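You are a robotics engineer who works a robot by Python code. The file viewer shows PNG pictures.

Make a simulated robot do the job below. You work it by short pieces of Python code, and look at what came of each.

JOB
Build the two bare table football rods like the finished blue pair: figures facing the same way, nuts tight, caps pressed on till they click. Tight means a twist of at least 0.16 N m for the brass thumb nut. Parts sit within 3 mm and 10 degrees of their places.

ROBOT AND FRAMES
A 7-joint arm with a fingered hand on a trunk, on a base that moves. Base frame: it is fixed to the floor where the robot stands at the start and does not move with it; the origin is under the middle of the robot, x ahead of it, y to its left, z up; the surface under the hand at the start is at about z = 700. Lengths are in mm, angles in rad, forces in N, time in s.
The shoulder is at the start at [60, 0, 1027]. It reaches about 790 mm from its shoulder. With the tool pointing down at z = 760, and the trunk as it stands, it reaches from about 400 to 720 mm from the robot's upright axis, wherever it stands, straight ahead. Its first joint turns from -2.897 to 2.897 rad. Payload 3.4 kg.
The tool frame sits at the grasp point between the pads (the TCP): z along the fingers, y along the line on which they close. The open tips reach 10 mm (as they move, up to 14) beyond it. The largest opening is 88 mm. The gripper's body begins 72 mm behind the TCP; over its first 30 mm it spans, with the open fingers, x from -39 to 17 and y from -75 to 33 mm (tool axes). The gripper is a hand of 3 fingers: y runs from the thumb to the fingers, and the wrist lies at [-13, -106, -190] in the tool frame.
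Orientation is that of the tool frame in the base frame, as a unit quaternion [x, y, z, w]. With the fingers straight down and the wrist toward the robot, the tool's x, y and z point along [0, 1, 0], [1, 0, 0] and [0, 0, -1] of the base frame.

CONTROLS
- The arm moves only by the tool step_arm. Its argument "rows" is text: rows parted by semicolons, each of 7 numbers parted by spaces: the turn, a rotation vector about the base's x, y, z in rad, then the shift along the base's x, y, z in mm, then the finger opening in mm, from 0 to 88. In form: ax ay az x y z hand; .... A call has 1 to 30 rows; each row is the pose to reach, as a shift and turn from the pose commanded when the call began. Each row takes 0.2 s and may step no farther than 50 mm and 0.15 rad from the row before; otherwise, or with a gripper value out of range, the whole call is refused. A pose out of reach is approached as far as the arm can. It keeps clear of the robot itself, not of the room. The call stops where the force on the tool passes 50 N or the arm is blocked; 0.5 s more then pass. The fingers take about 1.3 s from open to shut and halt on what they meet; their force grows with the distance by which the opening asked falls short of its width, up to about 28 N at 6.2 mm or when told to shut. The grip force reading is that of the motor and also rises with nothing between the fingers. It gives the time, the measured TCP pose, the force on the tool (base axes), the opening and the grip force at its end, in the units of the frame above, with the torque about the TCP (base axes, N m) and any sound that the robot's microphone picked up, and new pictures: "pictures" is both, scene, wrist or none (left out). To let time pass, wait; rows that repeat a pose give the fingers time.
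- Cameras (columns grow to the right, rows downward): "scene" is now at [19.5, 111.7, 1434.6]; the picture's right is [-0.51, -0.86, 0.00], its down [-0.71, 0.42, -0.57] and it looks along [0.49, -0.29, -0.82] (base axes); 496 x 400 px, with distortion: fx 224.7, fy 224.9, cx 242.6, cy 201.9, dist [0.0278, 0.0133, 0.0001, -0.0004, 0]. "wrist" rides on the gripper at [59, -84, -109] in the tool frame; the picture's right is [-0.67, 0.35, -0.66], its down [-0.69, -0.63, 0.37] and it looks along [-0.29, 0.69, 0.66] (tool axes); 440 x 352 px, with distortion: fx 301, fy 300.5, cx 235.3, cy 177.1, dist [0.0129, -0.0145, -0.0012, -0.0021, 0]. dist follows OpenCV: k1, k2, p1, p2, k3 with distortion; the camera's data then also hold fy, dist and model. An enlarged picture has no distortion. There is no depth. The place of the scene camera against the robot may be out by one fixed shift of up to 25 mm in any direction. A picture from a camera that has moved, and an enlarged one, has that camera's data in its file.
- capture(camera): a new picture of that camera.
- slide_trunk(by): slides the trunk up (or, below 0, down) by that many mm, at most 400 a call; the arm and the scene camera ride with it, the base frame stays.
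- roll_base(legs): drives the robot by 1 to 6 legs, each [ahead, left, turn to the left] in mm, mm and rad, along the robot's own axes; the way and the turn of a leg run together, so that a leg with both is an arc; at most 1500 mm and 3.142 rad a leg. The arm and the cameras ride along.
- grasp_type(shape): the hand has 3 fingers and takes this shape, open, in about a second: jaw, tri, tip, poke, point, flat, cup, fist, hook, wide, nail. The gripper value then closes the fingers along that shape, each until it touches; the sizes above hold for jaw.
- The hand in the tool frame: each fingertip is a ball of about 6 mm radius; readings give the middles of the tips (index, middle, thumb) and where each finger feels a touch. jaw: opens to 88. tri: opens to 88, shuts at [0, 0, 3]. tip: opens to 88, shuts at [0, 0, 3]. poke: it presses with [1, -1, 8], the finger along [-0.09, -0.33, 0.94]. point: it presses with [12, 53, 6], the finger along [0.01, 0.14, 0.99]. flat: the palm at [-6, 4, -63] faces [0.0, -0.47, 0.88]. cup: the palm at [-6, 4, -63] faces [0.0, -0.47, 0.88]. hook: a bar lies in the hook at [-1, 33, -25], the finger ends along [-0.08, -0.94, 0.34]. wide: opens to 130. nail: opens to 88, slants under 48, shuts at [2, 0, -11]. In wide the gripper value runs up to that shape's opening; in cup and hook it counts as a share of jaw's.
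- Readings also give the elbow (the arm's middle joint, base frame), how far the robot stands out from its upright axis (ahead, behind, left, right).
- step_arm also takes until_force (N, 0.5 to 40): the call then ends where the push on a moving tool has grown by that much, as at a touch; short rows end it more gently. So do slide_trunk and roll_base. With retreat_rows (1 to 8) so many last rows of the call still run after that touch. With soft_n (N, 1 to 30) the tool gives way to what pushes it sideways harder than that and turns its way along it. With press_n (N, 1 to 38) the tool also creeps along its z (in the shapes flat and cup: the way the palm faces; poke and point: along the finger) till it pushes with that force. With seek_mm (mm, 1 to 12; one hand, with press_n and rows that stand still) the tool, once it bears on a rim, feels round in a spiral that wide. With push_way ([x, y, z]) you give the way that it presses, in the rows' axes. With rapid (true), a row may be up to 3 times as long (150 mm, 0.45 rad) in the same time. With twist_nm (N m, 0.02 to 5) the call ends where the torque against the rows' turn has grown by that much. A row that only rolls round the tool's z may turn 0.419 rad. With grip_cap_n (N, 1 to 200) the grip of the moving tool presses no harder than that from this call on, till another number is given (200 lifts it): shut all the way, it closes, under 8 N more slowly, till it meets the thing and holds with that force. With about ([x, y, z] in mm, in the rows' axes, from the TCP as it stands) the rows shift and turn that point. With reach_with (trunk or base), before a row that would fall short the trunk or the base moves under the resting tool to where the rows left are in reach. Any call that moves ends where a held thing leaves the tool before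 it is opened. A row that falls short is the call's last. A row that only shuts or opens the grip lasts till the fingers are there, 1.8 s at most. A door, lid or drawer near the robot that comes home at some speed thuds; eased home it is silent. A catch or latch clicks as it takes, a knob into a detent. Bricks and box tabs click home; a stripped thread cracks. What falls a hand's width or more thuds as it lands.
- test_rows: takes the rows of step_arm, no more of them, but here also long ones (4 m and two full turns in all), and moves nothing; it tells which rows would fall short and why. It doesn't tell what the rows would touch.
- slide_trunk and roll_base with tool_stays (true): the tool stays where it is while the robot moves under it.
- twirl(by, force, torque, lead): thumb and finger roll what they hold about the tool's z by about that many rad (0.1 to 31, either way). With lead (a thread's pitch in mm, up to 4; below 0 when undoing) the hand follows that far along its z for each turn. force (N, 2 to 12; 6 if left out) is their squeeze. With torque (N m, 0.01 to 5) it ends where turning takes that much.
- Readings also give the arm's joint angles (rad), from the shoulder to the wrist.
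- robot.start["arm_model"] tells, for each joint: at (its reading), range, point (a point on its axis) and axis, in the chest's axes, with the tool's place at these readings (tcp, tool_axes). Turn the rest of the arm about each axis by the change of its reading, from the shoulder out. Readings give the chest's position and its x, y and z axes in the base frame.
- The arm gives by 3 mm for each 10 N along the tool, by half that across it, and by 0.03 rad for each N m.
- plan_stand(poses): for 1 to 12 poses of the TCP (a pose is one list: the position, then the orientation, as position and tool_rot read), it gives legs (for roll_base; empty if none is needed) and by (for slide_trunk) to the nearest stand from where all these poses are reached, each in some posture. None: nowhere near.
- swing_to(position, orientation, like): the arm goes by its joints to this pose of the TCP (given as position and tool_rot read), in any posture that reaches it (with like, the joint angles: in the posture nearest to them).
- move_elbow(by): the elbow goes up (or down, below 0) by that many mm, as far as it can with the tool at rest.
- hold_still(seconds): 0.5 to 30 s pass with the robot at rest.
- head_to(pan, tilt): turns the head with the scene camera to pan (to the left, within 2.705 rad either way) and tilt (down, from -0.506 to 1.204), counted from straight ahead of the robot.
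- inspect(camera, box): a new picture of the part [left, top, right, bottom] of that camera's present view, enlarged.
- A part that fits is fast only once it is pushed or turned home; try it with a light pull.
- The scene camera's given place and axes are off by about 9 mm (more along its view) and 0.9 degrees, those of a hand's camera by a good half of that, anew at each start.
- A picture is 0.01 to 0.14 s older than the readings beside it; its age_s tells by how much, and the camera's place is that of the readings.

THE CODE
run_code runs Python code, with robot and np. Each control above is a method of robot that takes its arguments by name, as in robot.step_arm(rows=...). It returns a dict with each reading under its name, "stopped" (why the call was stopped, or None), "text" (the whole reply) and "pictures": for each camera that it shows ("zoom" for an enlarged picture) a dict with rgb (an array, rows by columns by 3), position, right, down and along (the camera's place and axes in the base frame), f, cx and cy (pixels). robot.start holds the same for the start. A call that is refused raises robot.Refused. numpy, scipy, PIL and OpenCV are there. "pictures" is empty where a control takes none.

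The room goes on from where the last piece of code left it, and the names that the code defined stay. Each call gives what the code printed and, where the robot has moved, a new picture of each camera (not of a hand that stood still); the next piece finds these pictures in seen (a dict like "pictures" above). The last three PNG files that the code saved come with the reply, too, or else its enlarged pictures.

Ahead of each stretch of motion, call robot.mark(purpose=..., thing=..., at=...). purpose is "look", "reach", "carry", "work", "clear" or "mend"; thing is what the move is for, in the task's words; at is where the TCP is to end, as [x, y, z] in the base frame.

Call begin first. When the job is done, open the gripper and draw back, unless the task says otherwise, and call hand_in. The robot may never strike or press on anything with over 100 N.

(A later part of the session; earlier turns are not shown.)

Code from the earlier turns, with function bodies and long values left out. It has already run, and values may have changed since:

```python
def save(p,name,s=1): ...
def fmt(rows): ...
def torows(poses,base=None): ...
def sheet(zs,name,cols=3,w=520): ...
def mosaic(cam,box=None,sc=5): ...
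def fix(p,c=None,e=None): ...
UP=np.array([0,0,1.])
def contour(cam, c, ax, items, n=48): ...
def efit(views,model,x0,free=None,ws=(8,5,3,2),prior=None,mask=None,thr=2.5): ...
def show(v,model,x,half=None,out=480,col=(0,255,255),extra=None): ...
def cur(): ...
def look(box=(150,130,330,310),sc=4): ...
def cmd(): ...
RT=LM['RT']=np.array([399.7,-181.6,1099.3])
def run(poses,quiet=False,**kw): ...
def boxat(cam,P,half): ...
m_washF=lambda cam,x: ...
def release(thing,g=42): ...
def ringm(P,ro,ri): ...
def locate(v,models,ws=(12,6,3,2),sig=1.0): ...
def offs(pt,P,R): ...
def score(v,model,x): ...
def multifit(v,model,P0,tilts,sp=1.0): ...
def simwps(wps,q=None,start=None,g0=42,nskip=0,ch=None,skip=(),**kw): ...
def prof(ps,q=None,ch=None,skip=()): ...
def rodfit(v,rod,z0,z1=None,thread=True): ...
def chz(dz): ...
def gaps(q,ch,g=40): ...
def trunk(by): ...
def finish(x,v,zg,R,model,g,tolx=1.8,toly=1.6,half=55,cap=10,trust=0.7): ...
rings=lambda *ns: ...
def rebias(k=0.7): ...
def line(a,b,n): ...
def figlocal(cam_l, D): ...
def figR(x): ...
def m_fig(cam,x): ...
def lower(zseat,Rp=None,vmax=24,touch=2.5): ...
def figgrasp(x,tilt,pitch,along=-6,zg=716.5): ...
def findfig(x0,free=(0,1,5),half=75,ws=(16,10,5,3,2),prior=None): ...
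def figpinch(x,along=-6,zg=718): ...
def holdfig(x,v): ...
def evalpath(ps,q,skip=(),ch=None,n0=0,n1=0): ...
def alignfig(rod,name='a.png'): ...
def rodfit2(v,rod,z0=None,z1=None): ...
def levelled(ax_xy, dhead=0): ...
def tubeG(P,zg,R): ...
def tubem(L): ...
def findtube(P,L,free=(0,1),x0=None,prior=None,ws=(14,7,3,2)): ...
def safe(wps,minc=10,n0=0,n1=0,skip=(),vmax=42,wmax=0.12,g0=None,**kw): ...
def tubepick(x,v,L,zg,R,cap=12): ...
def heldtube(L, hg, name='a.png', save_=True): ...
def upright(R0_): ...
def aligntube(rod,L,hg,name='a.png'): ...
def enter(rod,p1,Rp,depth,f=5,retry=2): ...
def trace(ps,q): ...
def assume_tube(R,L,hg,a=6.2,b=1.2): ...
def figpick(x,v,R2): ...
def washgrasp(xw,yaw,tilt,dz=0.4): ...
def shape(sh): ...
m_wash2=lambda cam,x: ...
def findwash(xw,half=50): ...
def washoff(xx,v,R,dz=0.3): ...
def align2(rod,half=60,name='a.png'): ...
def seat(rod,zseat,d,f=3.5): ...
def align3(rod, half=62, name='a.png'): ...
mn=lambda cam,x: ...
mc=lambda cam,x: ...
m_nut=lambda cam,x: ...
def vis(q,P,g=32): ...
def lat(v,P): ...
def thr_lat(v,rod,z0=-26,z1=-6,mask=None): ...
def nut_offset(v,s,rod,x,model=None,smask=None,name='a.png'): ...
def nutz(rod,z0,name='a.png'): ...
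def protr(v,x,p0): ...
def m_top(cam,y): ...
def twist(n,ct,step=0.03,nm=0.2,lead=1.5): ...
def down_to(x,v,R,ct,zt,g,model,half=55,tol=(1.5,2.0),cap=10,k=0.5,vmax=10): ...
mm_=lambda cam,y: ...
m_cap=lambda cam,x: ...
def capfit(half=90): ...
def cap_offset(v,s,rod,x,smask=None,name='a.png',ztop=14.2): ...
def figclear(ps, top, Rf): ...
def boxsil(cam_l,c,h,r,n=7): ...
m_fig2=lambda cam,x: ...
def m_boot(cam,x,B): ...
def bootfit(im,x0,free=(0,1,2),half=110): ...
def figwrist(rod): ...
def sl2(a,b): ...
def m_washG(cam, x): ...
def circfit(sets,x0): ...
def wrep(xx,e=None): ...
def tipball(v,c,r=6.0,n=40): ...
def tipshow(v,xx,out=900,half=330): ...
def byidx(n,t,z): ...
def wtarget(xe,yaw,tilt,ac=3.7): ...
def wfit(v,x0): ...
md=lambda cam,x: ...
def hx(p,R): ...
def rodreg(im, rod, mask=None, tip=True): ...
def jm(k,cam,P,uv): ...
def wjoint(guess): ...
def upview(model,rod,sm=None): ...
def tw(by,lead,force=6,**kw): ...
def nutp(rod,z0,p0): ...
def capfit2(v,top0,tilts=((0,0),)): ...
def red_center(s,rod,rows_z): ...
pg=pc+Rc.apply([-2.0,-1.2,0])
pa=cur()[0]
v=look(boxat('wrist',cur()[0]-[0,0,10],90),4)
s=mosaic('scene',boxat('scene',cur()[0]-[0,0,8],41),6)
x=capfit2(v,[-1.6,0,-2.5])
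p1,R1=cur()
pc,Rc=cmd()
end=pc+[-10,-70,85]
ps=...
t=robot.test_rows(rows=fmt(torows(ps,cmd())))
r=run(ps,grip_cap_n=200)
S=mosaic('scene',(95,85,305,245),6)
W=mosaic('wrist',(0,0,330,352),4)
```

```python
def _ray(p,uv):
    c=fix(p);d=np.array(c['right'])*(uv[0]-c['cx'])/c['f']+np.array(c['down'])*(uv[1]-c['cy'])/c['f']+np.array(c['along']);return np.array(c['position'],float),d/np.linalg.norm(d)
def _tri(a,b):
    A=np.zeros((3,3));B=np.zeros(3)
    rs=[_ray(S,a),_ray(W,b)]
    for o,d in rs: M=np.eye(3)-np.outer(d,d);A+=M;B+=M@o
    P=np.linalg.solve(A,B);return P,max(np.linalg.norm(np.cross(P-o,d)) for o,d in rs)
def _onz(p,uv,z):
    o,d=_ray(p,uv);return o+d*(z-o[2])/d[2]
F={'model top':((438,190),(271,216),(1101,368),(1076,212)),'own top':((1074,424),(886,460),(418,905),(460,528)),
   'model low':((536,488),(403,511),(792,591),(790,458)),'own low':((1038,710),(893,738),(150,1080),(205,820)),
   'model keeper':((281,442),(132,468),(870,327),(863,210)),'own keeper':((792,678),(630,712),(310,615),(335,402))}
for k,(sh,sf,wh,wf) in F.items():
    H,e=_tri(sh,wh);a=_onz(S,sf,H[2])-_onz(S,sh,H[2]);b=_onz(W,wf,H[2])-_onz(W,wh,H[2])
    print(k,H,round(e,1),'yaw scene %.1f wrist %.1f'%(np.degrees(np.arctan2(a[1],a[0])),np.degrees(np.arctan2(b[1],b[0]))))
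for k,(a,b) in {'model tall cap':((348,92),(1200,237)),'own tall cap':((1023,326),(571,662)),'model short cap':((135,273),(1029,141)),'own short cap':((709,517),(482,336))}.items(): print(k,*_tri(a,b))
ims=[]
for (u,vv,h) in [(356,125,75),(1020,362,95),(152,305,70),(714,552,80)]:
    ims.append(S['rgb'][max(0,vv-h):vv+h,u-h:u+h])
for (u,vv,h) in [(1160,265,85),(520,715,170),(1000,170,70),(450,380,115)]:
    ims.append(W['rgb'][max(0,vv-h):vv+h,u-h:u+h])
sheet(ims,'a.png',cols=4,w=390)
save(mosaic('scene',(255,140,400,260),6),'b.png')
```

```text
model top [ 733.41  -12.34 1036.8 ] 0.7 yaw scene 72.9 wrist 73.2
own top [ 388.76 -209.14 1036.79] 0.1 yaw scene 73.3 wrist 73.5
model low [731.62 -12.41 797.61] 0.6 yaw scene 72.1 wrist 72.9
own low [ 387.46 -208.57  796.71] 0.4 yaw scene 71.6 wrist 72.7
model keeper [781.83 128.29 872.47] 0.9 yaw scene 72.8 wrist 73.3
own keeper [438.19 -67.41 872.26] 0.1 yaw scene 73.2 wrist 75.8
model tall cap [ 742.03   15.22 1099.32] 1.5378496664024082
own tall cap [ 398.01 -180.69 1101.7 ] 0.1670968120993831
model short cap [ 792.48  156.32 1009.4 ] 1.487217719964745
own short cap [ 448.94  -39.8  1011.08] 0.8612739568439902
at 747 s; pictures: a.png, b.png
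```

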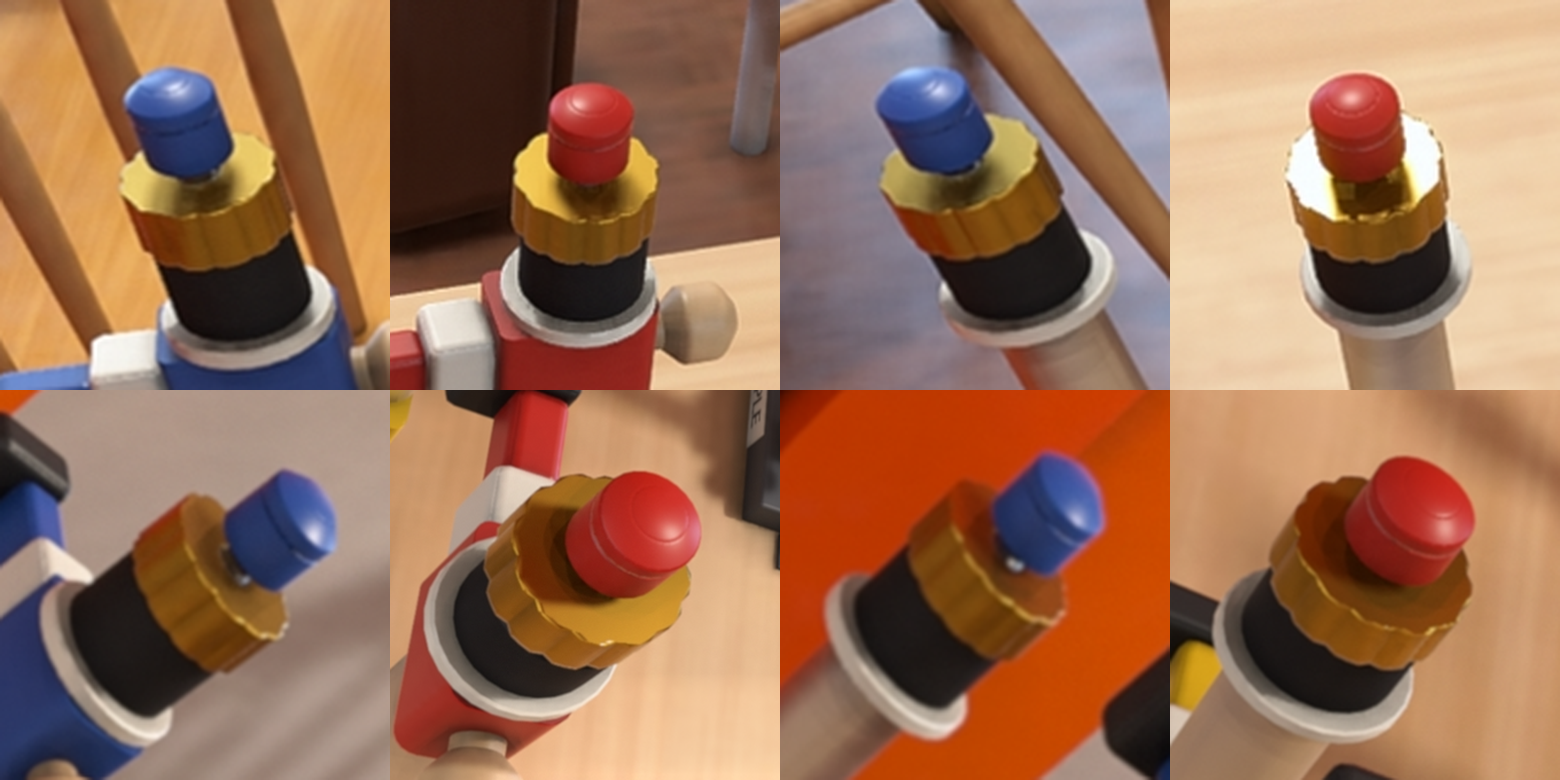

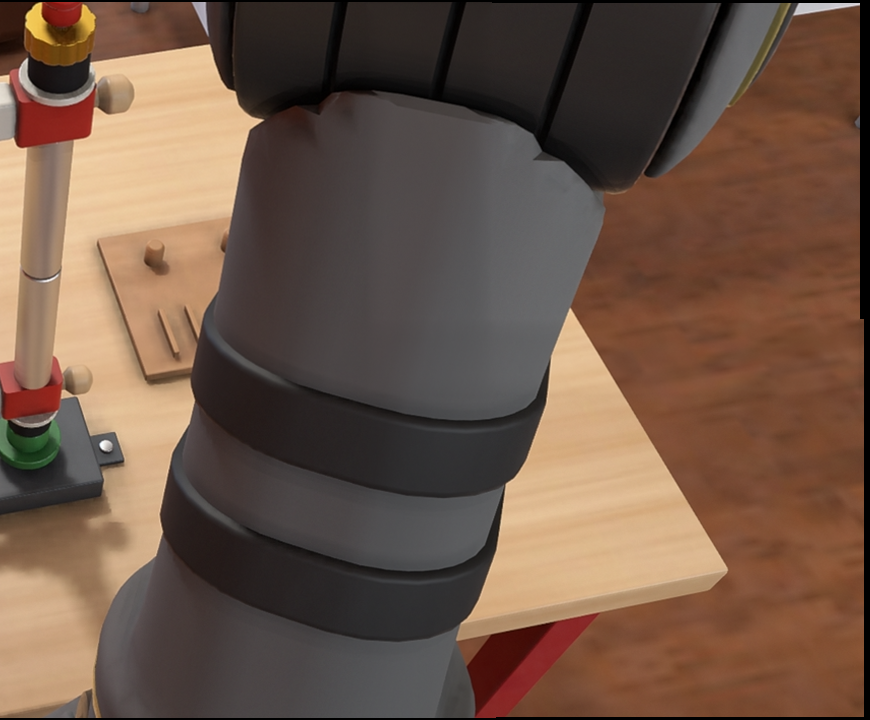

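```python
ims=[];ims2=[]
for k,P in {'model tall':(742.5,15.2,1101.0),'own tall':(398.3,-180.7,1101.7),'model short':(793,156.3,1010.5),'own short':(449.2,-39.8,1011.3)}.items():
    P=np.array(P);out=[]
    for view in (S,W):
        l=lat(view,P);best=None
        for dl in (-1,0,1):
            for dz in (-1.5,0,1.5):
                md=lambda cam,q:m_cap(cam,np.r_[P[:2]+q[0]*l,P[2]+q[1],0,0])
                q,e=efit([view],md,[dl,dz],ws=(4,3,2));sc=score(view,md,q)
                if best is None or sc>best[0]: best=(sc,q,e)
        mn=lambda cam,q:contour(cam,np.r_[P[:2]+q[0]*l,P[2]+q[1]],UP,[('c',15.6,-17.2,'front'),('s',15.9,-27,-19)])
        qn,en=efit([view],mn,best[1],ws=(5,3,2))
        out.append('cap %s nut %s gap %.1f'%(best[1],qn,4.5+best[1][1]-qn[1]))
        (ims if view is S else ims2).append(show(view,md,best[1],out=390,extra=mn(fix(view),qn)[0],half=55*(1 if view is S else 1)*(1.0 if 'model' in k else (1.3 if view is S else 2.6))))
    print(k,out)
sheet(ims+ims2,'a.png',cols=4,w=390)
```

```text
model tall ['cap [-0.04  3.07] nut [-0.06  3.37] gap 4.2', 'cap [0.46 0.78] nut [0.39 0.27] gap 5.0']
own tall ['cap [0.25 2.77] nut [0.25 3.01] gap 4.3', 'cap [-0.12  2.07] nut [-0.    2.74] gap 3.8']
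model short ['cap [0.17 2.58] nut [0.17 3.41] gap 3.7', 'cap [0.55 1.55] nut [0.27 0.79] gap 5.3']
own short ['cap [0.1 2. ] nut [0.08 2.43] gap 4.1', 'cap [0.79 1.08] nut [1.02 2.06] gap 3.5']
at 747 s; pictures: a.png
```

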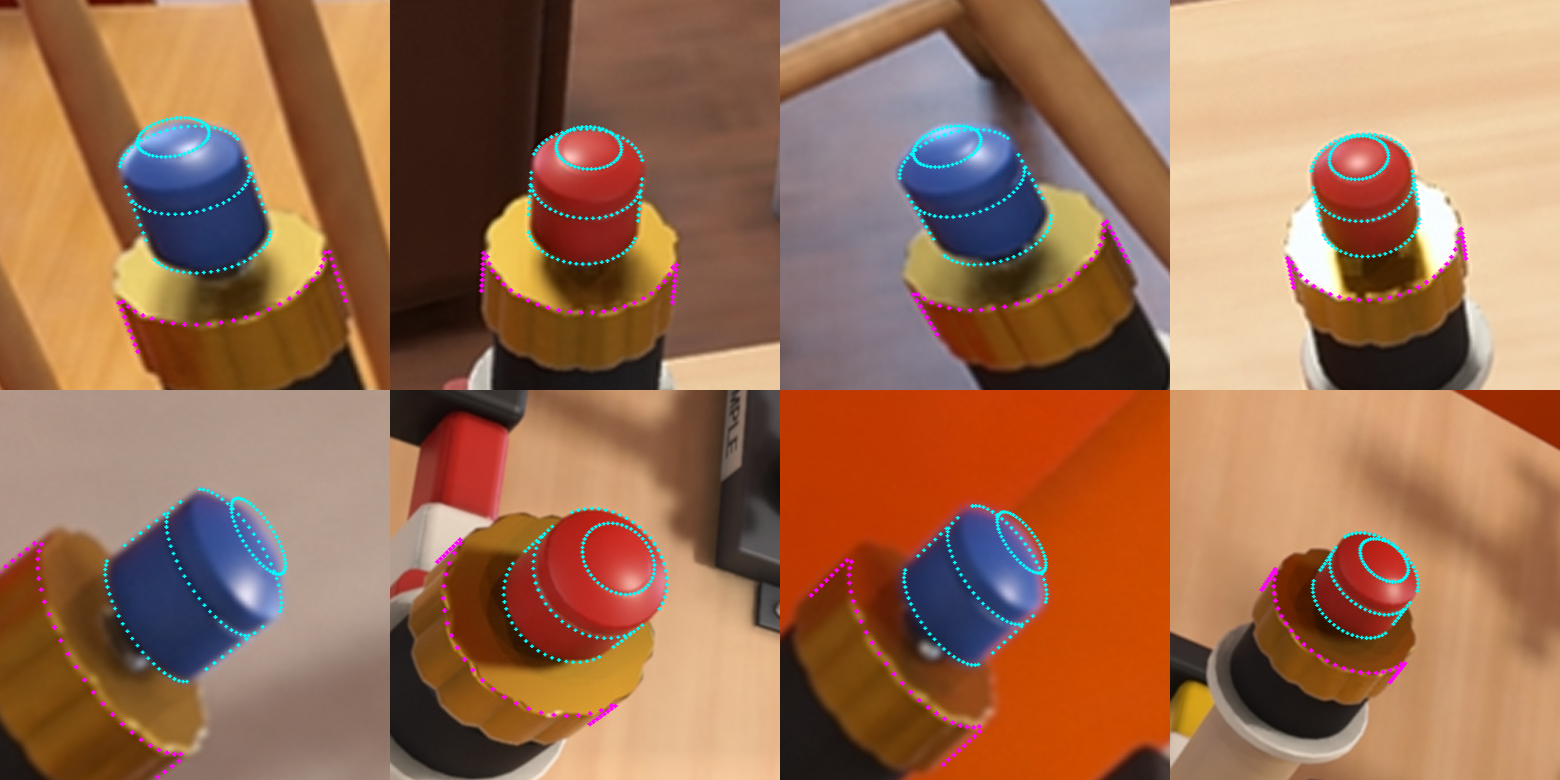

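Request:
hand_in()

```text
Handed in.
```

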